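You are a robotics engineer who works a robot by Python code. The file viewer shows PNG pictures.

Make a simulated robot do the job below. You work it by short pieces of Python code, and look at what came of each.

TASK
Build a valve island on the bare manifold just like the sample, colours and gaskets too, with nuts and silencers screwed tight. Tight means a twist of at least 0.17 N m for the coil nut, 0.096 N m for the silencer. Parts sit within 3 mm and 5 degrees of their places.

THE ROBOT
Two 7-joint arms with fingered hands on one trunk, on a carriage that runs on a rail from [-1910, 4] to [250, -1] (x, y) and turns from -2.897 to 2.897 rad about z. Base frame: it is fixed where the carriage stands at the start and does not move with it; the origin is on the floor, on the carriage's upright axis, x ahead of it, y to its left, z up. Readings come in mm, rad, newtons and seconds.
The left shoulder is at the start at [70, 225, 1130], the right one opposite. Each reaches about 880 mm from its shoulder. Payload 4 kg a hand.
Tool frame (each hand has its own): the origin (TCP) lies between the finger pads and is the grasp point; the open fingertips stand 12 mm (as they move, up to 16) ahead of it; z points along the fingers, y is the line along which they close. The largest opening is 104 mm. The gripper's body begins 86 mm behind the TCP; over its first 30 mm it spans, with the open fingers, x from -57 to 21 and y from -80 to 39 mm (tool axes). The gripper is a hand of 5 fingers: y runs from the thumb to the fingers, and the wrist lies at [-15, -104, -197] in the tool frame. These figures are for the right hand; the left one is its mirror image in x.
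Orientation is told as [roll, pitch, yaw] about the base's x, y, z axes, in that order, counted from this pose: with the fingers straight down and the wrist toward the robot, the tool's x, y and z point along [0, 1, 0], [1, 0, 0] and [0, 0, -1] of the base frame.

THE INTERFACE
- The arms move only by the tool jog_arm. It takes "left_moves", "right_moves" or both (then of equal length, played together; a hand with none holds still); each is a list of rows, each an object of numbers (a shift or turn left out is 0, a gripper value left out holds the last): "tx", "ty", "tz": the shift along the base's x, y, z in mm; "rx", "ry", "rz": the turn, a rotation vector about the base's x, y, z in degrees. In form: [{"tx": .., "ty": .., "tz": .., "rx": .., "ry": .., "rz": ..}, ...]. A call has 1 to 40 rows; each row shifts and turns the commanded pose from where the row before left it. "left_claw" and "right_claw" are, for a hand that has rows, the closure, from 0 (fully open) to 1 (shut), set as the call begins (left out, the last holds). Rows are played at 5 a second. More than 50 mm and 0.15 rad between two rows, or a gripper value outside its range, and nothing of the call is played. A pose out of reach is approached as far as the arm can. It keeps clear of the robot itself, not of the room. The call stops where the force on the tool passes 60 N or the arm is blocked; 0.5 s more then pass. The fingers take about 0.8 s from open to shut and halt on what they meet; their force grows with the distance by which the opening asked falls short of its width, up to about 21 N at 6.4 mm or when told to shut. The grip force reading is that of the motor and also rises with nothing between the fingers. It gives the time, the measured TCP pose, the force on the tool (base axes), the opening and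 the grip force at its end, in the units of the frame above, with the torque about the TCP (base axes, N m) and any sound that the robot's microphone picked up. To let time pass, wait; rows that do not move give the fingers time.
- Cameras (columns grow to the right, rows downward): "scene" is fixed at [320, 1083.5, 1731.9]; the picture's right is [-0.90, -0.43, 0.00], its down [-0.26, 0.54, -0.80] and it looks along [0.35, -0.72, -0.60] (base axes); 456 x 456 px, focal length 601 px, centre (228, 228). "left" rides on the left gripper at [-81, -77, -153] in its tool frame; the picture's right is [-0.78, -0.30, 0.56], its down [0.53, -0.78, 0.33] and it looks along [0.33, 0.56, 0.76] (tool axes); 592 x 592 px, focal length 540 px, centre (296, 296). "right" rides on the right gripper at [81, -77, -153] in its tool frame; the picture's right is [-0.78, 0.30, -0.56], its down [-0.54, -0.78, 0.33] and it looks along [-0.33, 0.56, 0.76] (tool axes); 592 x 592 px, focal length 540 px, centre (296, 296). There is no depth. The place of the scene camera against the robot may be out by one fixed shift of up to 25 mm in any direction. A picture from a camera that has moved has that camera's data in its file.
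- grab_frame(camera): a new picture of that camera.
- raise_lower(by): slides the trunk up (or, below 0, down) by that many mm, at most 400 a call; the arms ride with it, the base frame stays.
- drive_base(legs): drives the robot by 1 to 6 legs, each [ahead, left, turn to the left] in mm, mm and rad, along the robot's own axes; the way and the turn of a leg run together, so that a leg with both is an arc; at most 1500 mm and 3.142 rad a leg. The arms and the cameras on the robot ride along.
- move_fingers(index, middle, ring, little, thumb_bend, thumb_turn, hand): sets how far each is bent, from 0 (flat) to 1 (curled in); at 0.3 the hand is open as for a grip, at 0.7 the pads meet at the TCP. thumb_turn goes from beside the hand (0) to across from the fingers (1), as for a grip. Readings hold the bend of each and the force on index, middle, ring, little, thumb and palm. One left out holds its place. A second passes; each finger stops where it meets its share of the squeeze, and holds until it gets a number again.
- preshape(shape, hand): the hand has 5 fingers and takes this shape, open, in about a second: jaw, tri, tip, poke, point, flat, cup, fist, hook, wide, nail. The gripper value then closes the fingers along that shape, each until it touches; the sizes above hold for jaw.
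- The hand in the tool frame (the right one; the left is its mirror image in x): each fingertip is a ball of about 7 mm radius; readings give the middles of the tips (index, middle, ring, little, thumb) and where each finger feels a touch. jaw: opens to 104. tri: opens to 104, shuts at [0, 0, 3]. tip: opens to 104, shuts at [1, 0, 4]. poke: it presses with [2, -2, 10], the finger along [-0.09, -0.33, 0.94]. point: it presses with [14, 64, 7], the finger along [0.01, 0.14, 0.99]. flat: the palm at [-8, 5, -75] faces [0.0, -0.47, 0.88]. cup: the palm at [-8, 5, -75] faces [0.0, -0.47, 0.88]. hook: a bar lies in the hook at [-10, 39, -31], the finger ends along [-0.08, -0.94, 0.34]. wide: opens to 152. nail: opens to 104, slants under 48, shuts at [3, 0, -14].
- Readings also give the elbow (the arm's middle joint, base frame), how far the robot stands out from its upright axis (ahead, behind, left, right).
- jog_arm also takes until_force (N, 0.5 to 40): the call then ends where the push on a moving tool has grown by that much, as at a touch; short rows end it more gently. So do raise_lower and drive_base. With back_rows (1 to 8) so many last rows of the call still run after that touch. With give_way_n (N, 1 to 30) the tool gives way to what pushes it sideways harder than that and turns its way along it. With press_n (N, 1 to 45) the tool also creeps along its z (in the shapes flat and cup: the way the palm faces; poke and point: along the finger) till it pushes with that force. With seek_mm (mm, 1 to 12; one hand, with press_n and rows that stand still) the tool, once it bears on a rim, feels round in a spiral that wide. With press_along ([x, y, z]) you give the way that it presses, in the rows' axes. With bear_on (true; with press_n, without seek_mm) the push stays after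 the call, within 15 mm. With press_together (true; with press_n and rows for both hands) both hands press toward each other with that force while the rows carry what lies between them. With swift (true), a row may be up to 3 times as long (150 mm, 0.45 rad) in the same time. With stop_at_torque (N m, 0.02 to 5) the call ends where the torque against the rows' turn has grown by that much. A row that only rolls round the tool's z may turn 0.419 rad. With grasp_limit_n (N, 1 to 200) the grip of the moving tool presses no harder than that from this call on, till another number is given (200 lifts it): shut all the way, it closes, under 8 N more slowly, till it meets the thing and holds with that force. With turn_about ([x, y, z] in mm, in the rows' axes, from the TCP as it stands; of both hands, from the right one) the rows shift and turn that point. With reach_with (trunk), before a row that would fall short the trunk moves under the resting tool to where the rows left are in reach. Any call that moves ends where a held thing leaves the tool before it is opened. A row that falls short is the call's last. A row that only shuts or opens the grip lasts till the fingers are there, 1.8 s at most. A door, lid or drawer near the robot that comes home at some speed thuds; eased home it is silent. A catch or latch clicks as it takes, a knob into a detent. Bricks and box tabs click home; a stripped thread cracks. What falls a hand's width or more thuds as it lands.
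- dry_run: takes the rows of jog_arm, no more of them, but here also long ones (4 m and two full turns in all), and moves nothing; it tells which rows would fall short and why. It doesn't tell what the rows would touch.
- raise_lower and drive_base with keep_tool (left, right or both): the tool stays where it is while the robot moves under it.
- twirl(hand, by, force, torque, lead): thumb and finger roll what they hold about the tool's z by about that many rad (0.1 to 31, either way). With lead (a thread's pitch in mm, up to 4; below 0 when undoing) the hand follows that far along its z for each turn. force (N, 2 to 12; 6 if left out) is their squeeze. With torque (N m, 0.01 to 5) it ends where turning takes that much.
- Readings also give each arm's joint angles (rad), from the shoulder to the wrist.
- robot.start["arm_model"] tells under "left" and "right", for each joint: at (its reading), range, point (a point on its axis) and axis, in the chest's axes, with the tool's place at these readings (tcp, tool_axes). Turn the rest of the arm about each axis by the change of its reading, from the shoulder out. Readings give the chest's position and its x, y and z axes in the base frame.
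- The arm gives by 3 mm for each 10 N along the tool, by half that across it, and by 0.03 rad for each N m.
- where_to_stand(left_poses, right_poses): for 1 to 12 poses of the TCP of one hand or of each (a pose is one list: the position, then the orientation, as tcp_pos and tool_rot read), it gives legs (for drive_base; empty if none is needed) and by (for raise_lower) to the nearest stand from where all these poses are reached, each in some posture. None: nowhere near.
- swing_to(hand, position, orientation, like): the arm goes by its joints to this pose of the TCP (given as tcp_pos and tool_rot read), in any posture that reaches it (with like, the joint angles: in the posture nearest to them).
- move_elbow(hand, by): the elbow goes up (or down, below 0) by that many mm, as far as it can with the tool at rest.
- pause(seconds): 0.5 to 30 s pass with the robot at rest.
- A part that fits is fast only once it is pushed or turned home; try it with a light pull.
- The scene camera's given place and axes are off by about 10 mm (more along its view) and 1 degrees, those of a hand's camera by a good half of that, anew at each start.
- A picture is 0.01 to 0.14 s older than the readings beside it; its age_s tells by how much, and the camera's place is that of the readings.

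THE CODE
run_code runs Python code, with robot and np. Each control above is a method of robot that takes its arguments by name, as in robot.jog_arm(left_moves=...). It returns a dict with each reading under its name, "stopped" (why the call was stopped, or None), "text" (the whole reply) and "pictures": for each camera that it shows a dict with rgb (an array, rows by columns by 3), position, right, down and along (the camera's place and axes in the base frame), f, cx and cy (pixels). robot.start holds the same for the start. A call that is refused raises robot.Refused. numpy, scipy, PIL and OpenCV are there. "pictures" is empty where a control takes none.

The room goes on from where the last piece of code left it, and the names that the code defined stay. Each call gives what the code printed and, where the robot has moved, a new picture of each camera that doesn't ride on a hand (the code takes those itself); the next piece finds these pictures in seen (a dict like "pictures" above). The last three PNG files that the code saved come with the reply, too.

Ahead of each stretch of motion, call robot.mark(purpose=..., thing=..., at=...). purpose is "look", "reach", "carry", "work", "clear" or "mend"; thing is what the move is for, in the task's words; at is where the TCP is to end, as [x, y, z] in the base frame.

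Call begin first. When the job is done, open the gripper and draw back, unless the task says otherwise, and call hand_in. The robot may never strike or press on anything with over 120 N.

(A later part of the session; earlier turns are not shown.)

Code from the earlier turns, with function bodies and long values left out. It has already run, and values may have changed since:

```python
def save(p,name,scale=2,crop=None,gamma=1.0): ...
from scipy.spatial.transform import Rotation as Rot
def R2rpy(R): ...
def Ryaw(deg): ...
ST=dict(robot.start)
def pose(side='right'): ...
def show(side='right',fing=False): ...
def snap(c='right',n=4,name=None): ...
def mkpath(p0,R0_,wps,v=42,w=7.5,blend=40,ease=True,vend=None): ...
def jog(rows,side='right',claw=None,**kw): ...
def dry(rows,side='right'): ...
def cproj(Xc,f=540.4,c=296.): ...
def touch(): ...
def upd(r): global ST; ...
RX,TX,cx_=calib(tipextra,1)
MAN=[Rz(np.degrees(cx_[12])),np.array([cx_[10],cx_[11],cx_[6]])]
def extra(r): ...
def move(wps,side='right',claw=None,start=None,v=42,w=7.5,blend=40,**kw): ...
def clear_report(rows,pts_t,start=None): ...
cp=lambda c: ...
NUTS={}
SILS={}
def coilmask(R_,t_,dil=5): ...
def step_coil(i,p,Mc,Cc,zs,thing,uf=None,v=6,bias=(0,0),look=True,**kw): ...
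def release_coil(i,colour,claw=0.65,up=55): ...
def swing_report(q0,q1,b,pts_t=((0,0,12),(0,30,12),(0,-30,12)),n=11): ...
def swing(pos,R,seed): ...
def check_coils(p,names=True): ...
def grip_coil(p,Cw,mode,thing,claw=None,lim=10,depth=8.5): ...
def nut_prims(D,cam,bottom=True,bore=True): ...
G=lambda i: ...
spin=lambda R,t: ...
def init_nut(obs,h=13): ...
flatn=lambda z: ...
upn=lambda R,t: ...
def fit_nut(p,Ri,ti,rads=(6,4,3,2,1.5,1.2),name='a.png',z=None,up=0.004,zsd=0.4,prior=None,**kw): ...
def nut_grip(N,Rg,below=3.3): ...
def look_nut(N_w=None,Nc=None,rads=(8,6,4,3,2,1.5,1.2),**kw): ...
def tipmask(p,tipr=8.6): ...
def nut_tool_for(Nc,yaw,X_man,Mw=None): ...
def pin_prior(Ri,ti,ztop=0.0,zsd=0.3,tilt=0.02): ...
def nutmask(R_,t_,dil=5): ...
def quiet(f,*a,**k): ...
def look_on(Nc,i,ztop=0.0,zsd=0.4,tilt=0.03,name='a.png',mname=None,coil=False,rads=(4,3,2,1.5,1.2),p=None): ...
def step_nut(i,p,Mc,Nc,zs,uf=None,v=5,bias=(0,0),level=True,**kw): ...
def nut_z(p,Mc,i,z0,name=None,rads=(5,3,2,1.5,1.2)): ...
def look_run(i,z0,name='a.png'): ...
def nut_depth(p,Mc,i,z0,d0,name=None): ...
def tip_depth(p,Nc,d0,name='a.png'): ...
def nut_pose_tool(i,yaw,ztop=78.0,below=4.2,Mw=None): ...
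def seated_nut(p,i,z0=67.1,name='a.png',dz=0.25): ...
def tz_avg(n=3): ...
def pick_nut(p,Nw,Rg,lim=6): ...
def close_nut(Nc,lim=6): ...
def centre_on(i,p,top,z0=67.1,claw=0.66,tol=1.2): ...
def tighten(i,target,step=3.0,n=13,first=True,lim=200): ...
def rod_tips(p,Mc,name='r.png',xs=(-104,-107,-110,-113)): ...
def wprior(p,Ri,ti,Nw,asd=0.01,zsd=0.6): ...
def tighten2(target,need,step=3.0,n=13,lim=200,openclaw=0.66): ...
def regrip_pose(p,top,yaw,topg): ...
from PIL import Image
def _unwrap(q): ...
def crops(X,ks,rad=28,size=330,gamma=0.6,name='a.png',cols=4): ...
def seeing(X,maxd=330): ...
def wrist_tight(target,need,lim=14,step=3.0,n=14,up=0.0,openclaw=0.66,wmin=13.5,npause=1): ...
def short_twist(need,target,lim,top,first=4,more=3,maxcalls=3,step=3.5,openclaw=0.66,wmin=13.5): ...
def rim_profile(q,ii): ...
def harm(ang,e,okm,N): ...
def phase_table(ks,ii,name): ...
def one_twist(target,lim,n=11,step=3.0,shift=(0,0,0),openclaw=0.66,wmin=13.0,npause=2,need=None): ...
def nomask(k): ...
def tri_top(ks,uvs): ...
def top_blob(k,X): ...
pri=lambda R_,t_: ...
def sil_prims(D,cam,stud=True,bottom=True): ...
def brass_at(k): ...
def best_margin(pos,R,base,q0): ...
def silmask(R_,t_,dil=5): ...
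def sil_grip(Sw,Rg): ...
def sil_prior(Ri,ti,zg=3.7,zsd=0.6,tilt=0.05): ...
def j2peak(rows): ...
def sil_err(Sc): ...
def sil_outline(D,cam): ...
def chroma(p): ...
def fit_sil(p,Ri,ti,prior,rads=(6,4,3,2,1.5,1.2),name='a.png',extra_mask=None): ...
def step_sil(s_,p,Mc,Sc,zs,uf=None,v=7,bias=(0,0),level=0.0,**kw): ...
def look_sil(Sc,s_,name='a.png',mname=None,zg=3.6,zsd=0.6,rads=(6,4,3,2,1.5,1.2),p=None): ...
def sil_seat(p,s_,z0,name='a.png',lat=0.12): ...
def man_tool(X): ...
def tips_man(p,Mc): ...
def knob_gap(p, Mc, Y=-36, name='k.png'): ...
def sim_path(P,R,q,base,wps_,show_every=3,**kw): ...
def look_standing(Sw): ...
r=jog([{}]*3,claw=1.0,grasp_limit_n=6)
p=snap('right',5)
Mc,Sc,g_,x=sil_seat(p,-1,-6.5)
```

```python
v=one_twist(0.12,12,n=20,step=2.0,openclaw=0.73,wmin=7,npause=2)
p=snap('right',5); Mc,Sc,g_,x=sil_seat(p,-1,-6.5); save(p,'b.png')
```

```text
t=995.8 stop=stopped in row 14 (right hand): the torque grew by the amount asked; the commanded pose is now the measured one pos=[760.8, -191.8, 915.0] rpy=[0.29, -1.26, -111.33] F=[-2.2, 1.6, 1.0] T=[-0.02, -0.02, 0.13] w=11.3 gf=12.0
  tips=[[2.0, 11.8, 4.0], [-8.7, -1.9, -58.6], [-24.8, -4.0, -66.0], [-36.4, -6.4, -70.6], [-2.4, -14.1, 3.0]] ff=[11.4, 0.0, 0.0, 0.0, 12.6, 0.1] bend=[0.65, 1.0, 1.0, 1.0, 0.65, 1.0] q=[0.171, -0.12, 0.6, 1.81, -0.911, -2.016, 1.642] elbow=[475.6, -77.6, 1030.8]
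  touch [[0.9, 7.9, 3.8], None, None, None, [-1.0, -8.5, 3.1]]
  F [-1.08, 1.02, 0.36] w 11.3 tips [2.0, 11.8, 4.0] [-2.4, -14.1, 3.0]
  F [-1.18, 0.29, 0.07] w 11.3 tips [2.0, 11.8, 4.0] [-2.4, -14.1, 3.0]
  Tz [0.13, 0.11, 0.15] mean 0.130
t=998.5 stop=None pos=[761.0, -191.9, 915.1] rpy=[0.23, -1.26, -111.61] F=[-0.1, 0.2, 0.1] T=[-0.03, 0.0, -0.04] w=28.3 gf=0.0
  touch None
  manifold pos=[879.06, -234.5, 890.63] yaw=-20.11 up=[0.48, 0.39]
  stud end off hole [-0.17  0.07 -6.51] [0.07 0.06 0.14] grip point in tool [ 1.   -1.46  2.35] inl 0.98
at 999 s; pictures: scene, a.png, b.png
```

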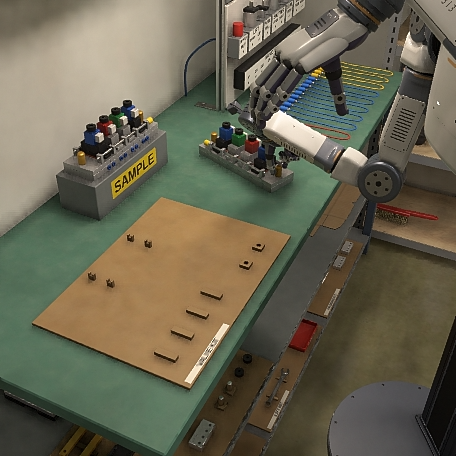

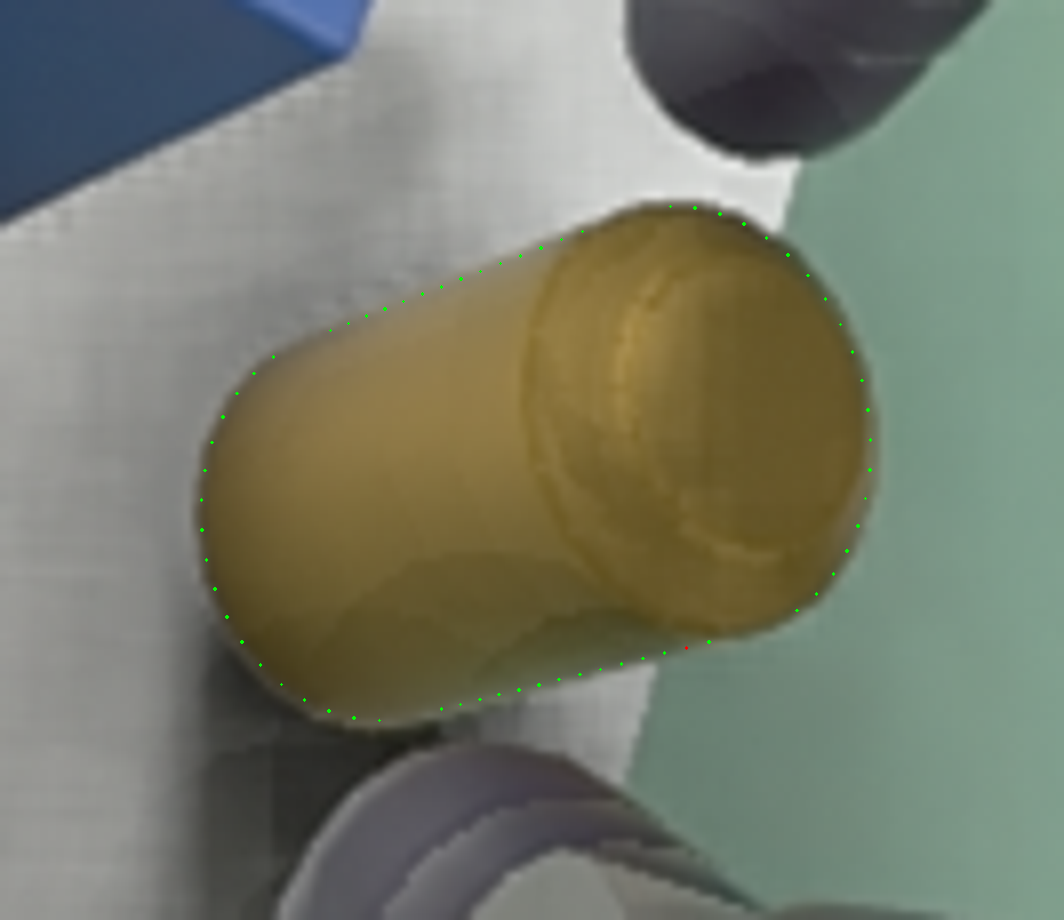

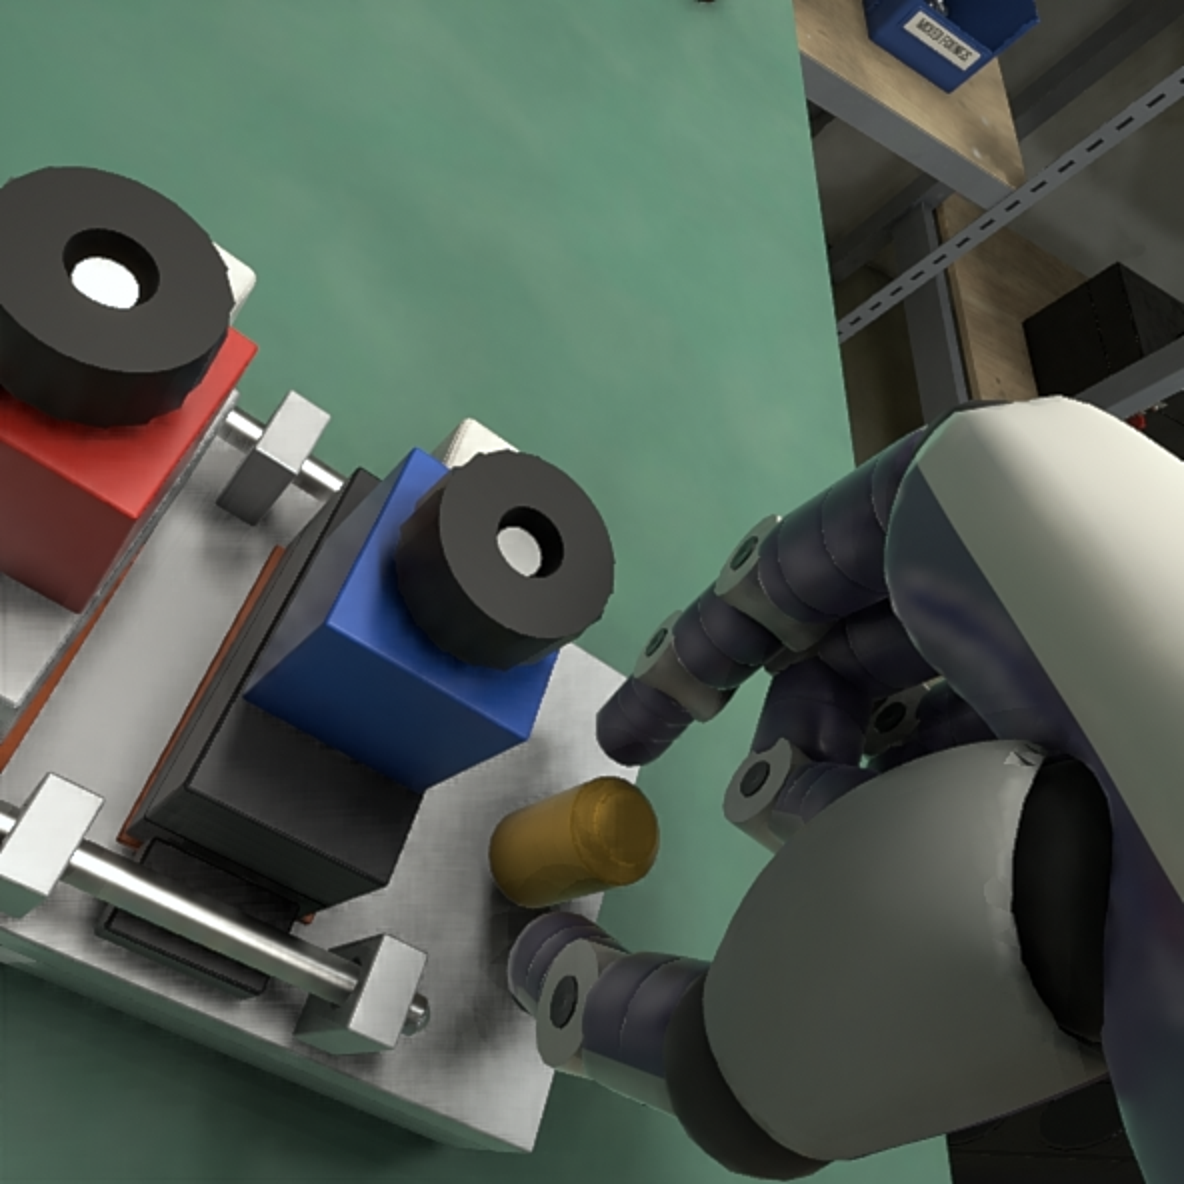

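```python
SILS[-1]=0.13
P0,R0_=pose()
keyp=np.array([[-142,45,0],[-142,-45,0],[142,45,0],[142,-45,0],[75,0,78],[-75,0,78],[125,0,30]],float)@MAN[0].T+MAN[1]
def view_px(P_,R_):
    Xt=(keyp-P_)@R_; Xc=(Xt-TX)@RX; return cproj(Xc).round()
for P_,yw in [((690,-110,1040),-55),((680,-120,1060),-50),((670,-170,1060),-30),((660,-200,1070),-20)]:
    P_=np.array(P_,float); wps=[(P0+[0,0,30],Ryaw(-100)),(P0+[-10,12,62],Ryaw(-80)),(P_,Ryaw(yw))]
    rows=mkpath(P0,R0_,wps,v=30,w=7,blend=14)
    print(P_,yw,len(rows),dry(rows,'right')['text'].split('\n')[0][:150]); print(view_px(P_,Ryaw(yw)).tolist())
```

```text
[ 690. -110. 1040.] -55 9 every row is in reach
[[146.0, 324.0], [274.0, 319.0], [98.0, -49.0], [209.0, -8.0], [215.0, -42.0], [257.0, 166.0], [175.0, -41.0]]
[ 680. -120. 1060.] -50 10 right hand would fall short: row 9, 10 (row 9: joint 4, 6 at its end (1 is at the shoulder); short by 4.0 mm and 0.017 rad; the last pose is in reach 
[[125.0, 324.0], [252.0, 330.0], [115.0, -24.0], [219.0, 19.0], [219.0, -12.0], [240.0, 180.0], [186.0, -14.0]]
[ 670. -170. 1060.] -30 13 right hand would fall short: row 10, 11, 12, 13 (row 10: joint 4, 6 at its end (1 is at the shoulder); short by 8.0 mm and 0.052 rad; the last pose is
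[[89.0, 311.0], [221.0, 363.0], [205.0, 22.0], [292.0, 81.0], [284.0, 39.0], [240.0, 199.0], [264.0, 41.0]]
[ 660. -200. 1070.] -20 14 right hand would fall short: row 10, 11, 12, 13, 14 (row 10: joint 4 at its end (1 is at the shoulder); short by 12.0 mm and 0.087 rad; the last pose 
[[64.0, 287.0], [189.0, 360.0], [234.0, 46.0], [311.0, 111.0], [299.0, 62.0], [224.0, 196.0], [286.0, 68.0]]
at 999 s; pictures: scene
```

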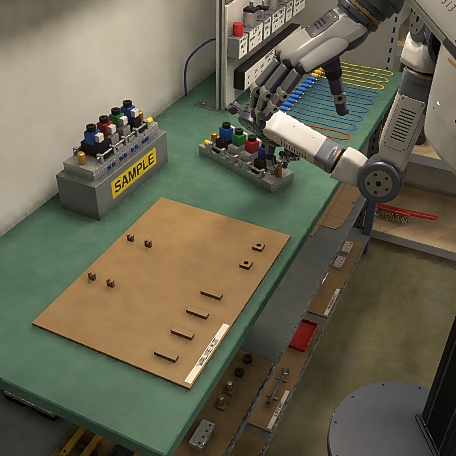

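```python
for P_,yw,tl in [((720,-110,1045),-50,12),((720,-100,1050),-55,14),((715,-110,1040),-45,10)]:
    P_=np.array(P_,float); Rf=Ryaw(yw); axr=Rf@RX[:,0]
    Rf=Rot.from_rotvec(axr*np.radians(tl)).as_matrix()@Rf
    wps=[(P0+[0,0,30],Ryaw(-100)),(P0+[-8,12,62],Ryaw(-80)),(P_,Rf)]
    rows=mkpath(P0,R0_,wps,v=30,w=7,blend=14)
    print(P_,yw,tl,np.degrees(R2rpy(Rf)).round(),len(rows),dry(rows,'right')['text'].split('\n')[0][:150]); print(view_px(P_,Rf).tolist())
clear_report(rows,[[0,21,11],[0,-22,11],[0,29,4],[0,-30,4]])
```

```text
[ 720. -110. 1045.] -50 12 [  3.  -9. -44.] 11 every row is in reach
[[171.0, 425.0], [297.0, 434.0], [168.0, 101.0], [258.0, 138.0], [268.0, 109.0], [293.0, 278.0], [232.0, 109.0]]
[ 720. -100. 1050.] -55 14 [  4. -11. -48.] 11 every row is in reach
[[175.0, 428.0], [296.0, 428.0], [145.0, 107.0], [237.0, 139.0], [247.0, 112.0], [285.0, 278.0], [211.0, 113.0]]
[ 715. -110. 1040.] -45 10 [  3.  -8. -40.] 12 every row is in reach
[[180.0, 408.0], [305.0, 428.0], [198.0, 93.0], [286.0, 135.0], [296.0, 103.0], [310.0, 270.0], [262.0, 104.0]]
[ 761. -192.  926.] [ 0.16 -0.12  0.59  1.85 -0.91 -2.01  1.56] 0.0 [ 471.  -79. 1031.] held: sample 313 man 19 zmin 914 | hand: sample 202 man 66 | arm: man 196
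[ 761. -192.  942.] [ 0.13 -0.11  0.56  1.93 -0.89 -2.01  1.45] 0.0 [ 465.  -88. 1029.] held: sample 316 man 18 zmin 931 | hand: sample 211 man 77 | arm: man 210
[ 759. -189.  954.] [ 0.1  -0.1   0.52  2.   -0.87 -2.    1.36] 0.0 [ 457.  -96. 1027.] held: sample 322 man 25 zmin 943 | hand: sample 223 man 85 | arm: man 224
[ 756. -185.  964.] [ 0.06 -0.09  0.48  2.06 -0.84 -1.99  1.28] 0.0 [ 449. -104. 1025.] held: sample 327 man 34 zmin 953 | hand: sample 237 man 92 | arm: man 237
[ 754. -181.  974.] [ 0.03 -0.08  0.45  2.12 -0.81 -1.98  1.2 ] 0.0 [ 441. -114. 1024.] held: sample 328 man 43 zmin 963 | hand: sample 252 man 101 | arm: man 249
[ 749. -172.  984.] [-0.01 -0.08  0.4   2.19 -0.8  -1.96  1.14] 0.0 [ 430. -121. 1023.] held: sample 329 man 49 zmin 973 | hand: sample 273 man 111 | arm: man 266
[ 743. -161.  994.] [-0.06 -0.07  0.34  2.25 -0.79 -1.94  1.09] 0.0 [ 417. -129. 1023.] held: sample 331 man 59 zmin 983 | hand: sample 296 man 124 | arm: man 284
[ 737. -150. 1004.] [-0.1  -0.07  0.28  2.32 -0.78 -1.91  1.04] 0.0 [ 406. -138. 1023.] held: sample 333 man 70 zmin 992 | hand: sample 313 man 137 | arm: man 301
[ 731. -139. 1014.] [-0.14 -0.06  0.22  2.37 -0.77 -1.89  1.  ] 0.0 [ 397. -148. 1024.] held: sample 336 man 83 zmin 1001 | hand: sample 319 man 145 | arm: man 317
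[ 725. -128. 1024.] [-0.18 -0.04  0.17  2.43 -0.76 -1.87  0.95] 0.0 [ 389. -158. 1025.] held: sample 339 man 98 zmin 1011 | hand: sample 326 man 154 | arm: man 332
[ 719. -117. 1034.] [-0.22 -0.02  0.11  2.48 -0.74 -1.84  0.91] 0.0 [ 382. -169. 1026.] held: sample 343 man 114 zmin 1020 | hand: sample 334 man 163 | arm: man 346
[ 715. -110. 1040.] [-0.24 -0.01  0.08  2.51 -0.73 -1.83  0.88] 0.0 [ 379. -177. 1027.] held: sample 345 man 124 zmin 1026 | hand: sample 339 man 170 | arm: man 354
at 999 s; pictures: scene
```

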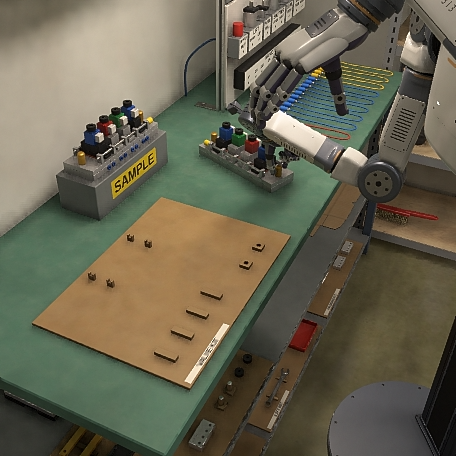

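```python
P_=np.array([722.,-100,1040]); Rf=Ryaw(-53); Rf=Rot.from_rotvec(Rf@RX[:,0]*np.radians(10)).as_matrix()@Rf
robot.mark(purpose='clear',thing='silencer',at=[float(v) for v in P_])
move([(P0+[0,0,32],Ryaw(-102))],v=14,w=5,blend=4,claw=0.66); touch()
move([(P0+[-10,14,64],Ryaw(-84)),(P_,Rf)],v=28,w=7,blend=14,claw=0.0); touch()
p=snap('right',6); p['mask']=tipmask(p); save(p,'b.png'); Mc=check_coils(p)
print('knobs',knob_gap(p,Mc),knob_gap(p,Mc,36))
```

```text
t=999.6 stop=None pos=[759.8, -191.9, 949.1] rpy=[0.11, -0.23, -101.7] F=[-0.6, 0.5, -0.1] T=[0.0, 0.03, 0.0] w=33.6 gf=0.0
   q [0.152, -0.122, 0.572, 1.946, -0.923, -2.012, 1.429] elbow [468.4, -75.9, 1030.7] miss [-1.2  0.   2. ]
  touch None
t=1002.0 stop=None pos=[720.6, -99.8, 1039.1] rpy=[2.75, -7.51, -47.84] F=[0.4, -0.2, -0.4] T=[-0.02, -0.02, -0.02] w=97.8 gf=0.0
   q [-0.145, 0.009, 0.016, 2.44, -0.827, -1.957, 0.986] elbow [406.5, -162.5, 1022.9] miss [-1.4  0.2 -0.9]
  touch None
  view 277 n 175 / 181 med 0.185 inl 0.93
 island pos=[878.24, -233.87, 891.2] yaw=-20.06 up=[-0.04, -0.24] [0.09 0.08 0.13] [0.09 0.05 0.03]
 coil 0 blue pos=[-75.0, -0.11, 34.49] yaw=-90.13 up=[-0.15, 0.6] n 70 inl 0.99 sdyaw 0.20
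 coil 1 red pos=[-24.57, -0.27, 33.79] yaw=-90.50 up=[-0.54, 0.6] n 72 inl 0.97 sdyaw 0.24
 coil 2 green pos=[25.12, 0.07, 34.37] yaw=-89.48 up=[-0.66, 0.47] n 69 inl 0.99 sdyaw 0.21
 coil 3 blue pos=[74.57, -0.03, 34.92] yaw=-91.80 up=[-0.33, 0.64] n 65 inl 0.98 sdyaw 0.22
knobs (np.float64(100.0), np.float64(100.2)) (np.float64(103.5), np.float64(119.8))
at 1005 s; pictures: scene, b.png, c.png
```

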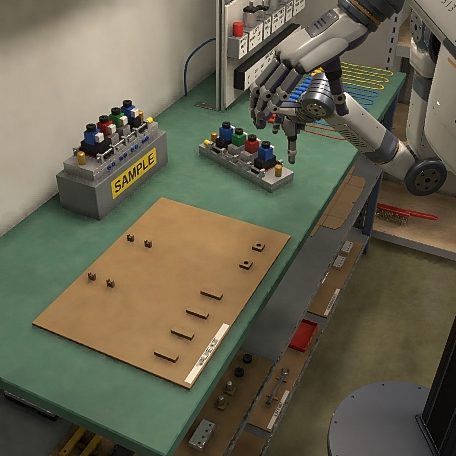

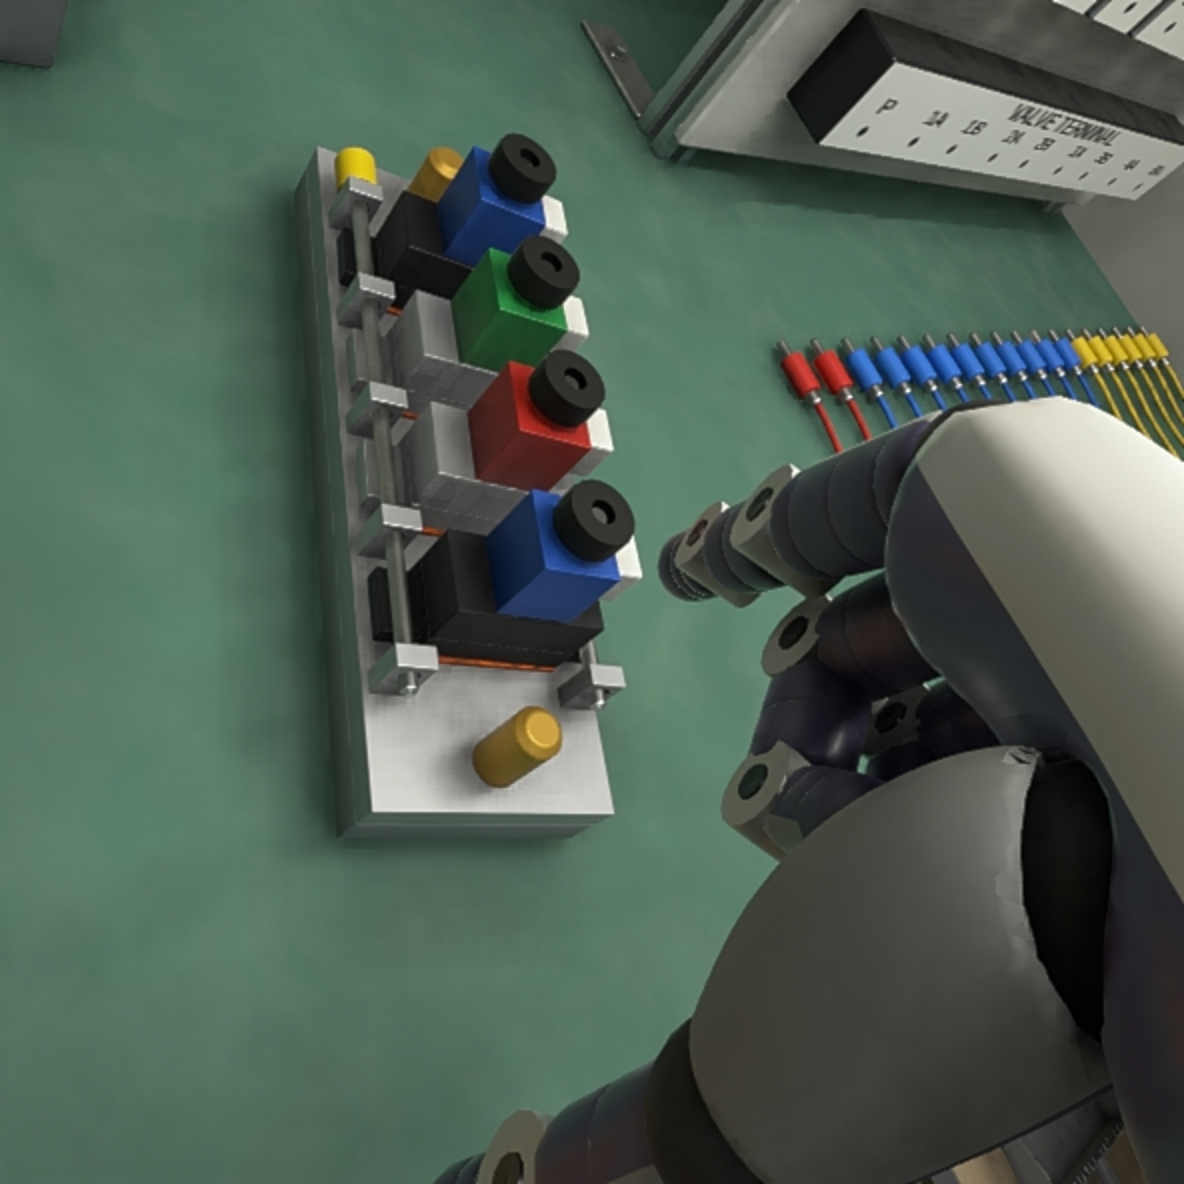

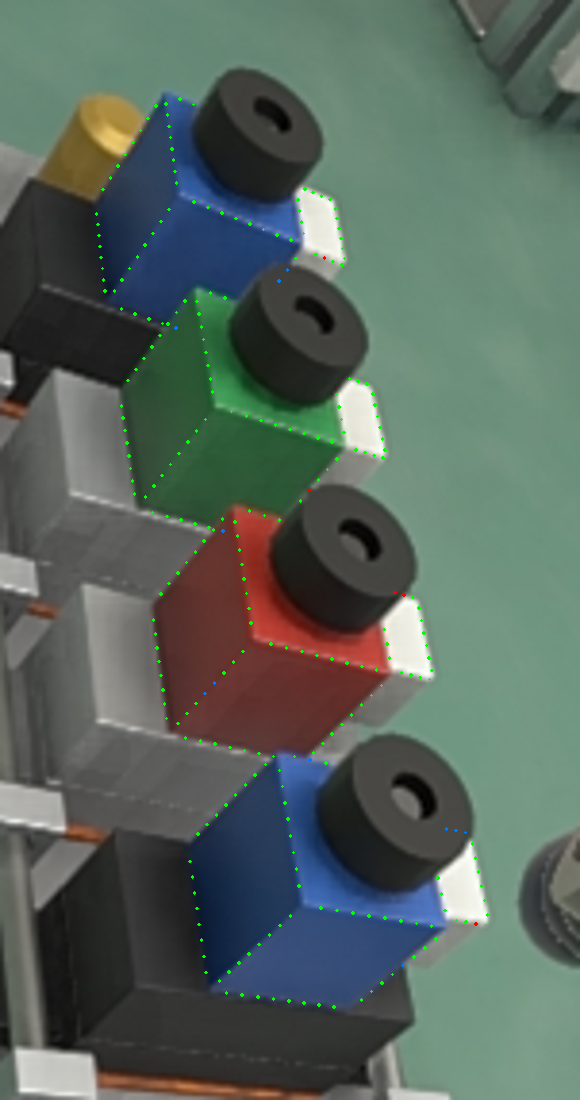

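```python
rod_tips(p,Mc,name='r.png')
sc=snap('scene',6); a=(255*(np.clip(sc['rgb'],0,255)/255)**0.8).astype(np.uint8); im=Image.fromarray(a)
Image.fromarray(np.hstack([np.array(im.crop((55,85,175,205)).resize((660,660),Image.BICUBIC)),np.array(im.crop((185,95,305,215)).resize((660,660),Image.BICUBIC))])).save('a.png')
print(NUTS,SILS,ST['right_gripper_width'],ST['left_gripper_width'],ST['right_contact_force'],ST['left_contact_force'])
```

```text
{3: 0.237, 0: 0.25, 2: 0.205, 1: 0.19} {1: 0.127, -1: 0.13} 97.8 103.8 [0.4, -0.2, -0.4] [-0.4, 0.1, 0.3]
at 1009 s; pictures: t.png, r.png, a.png
```

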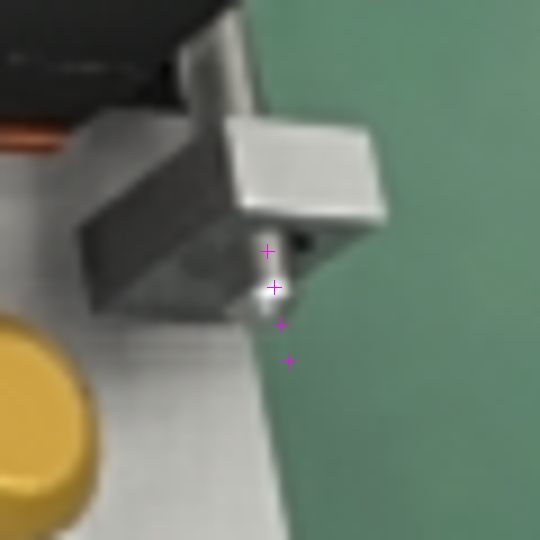

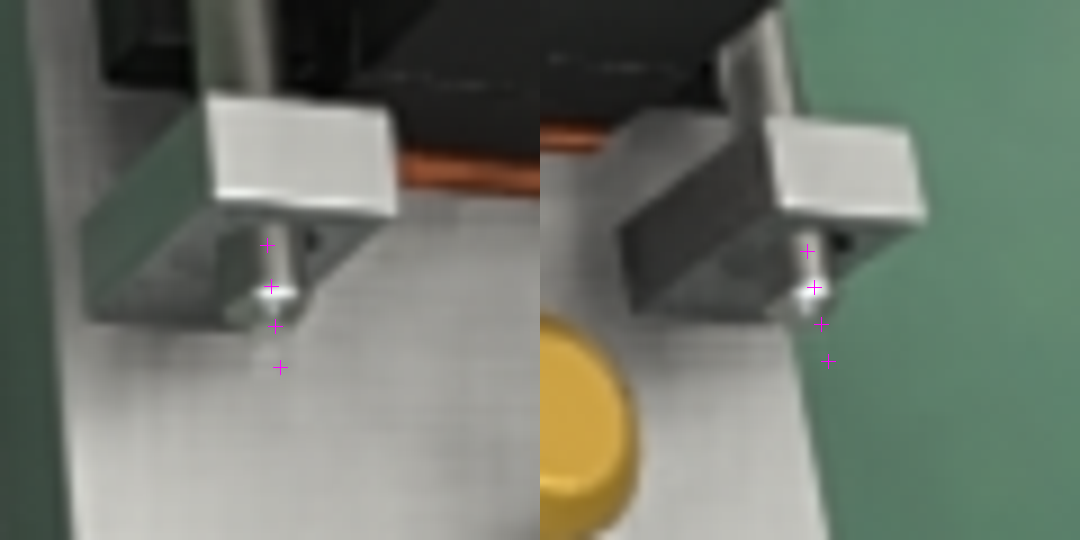

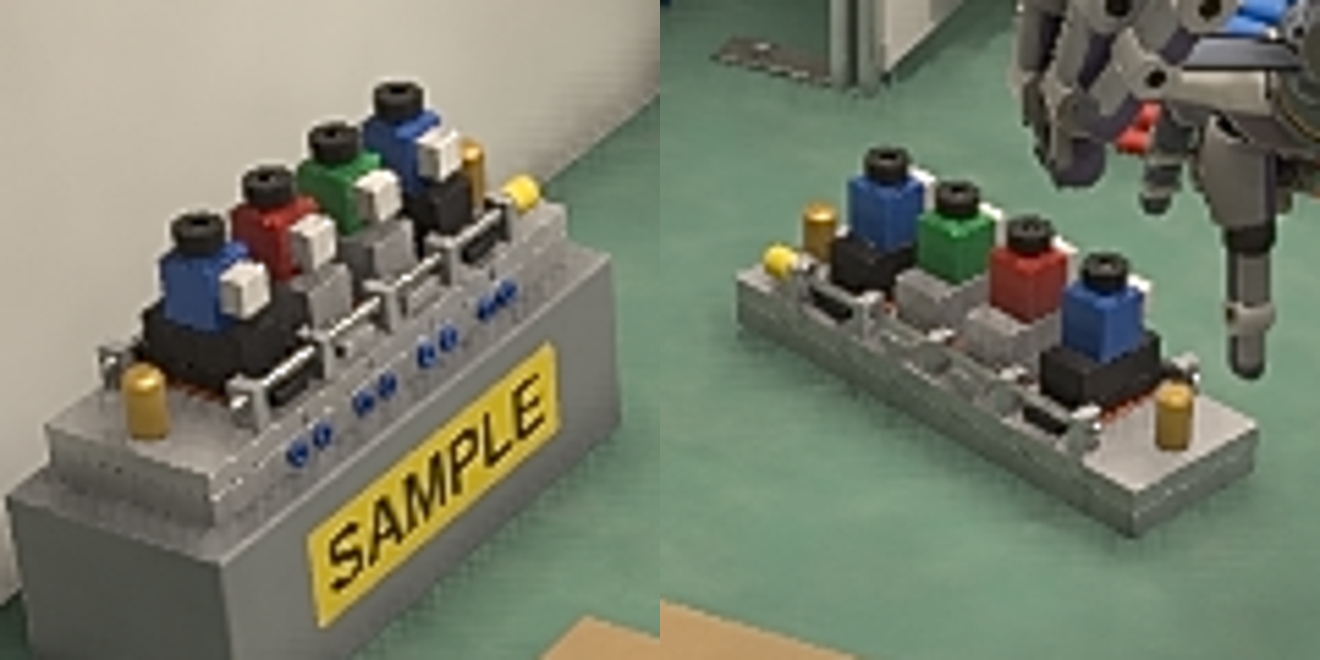

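Request:
hand_in()

```text
Handed in.
```

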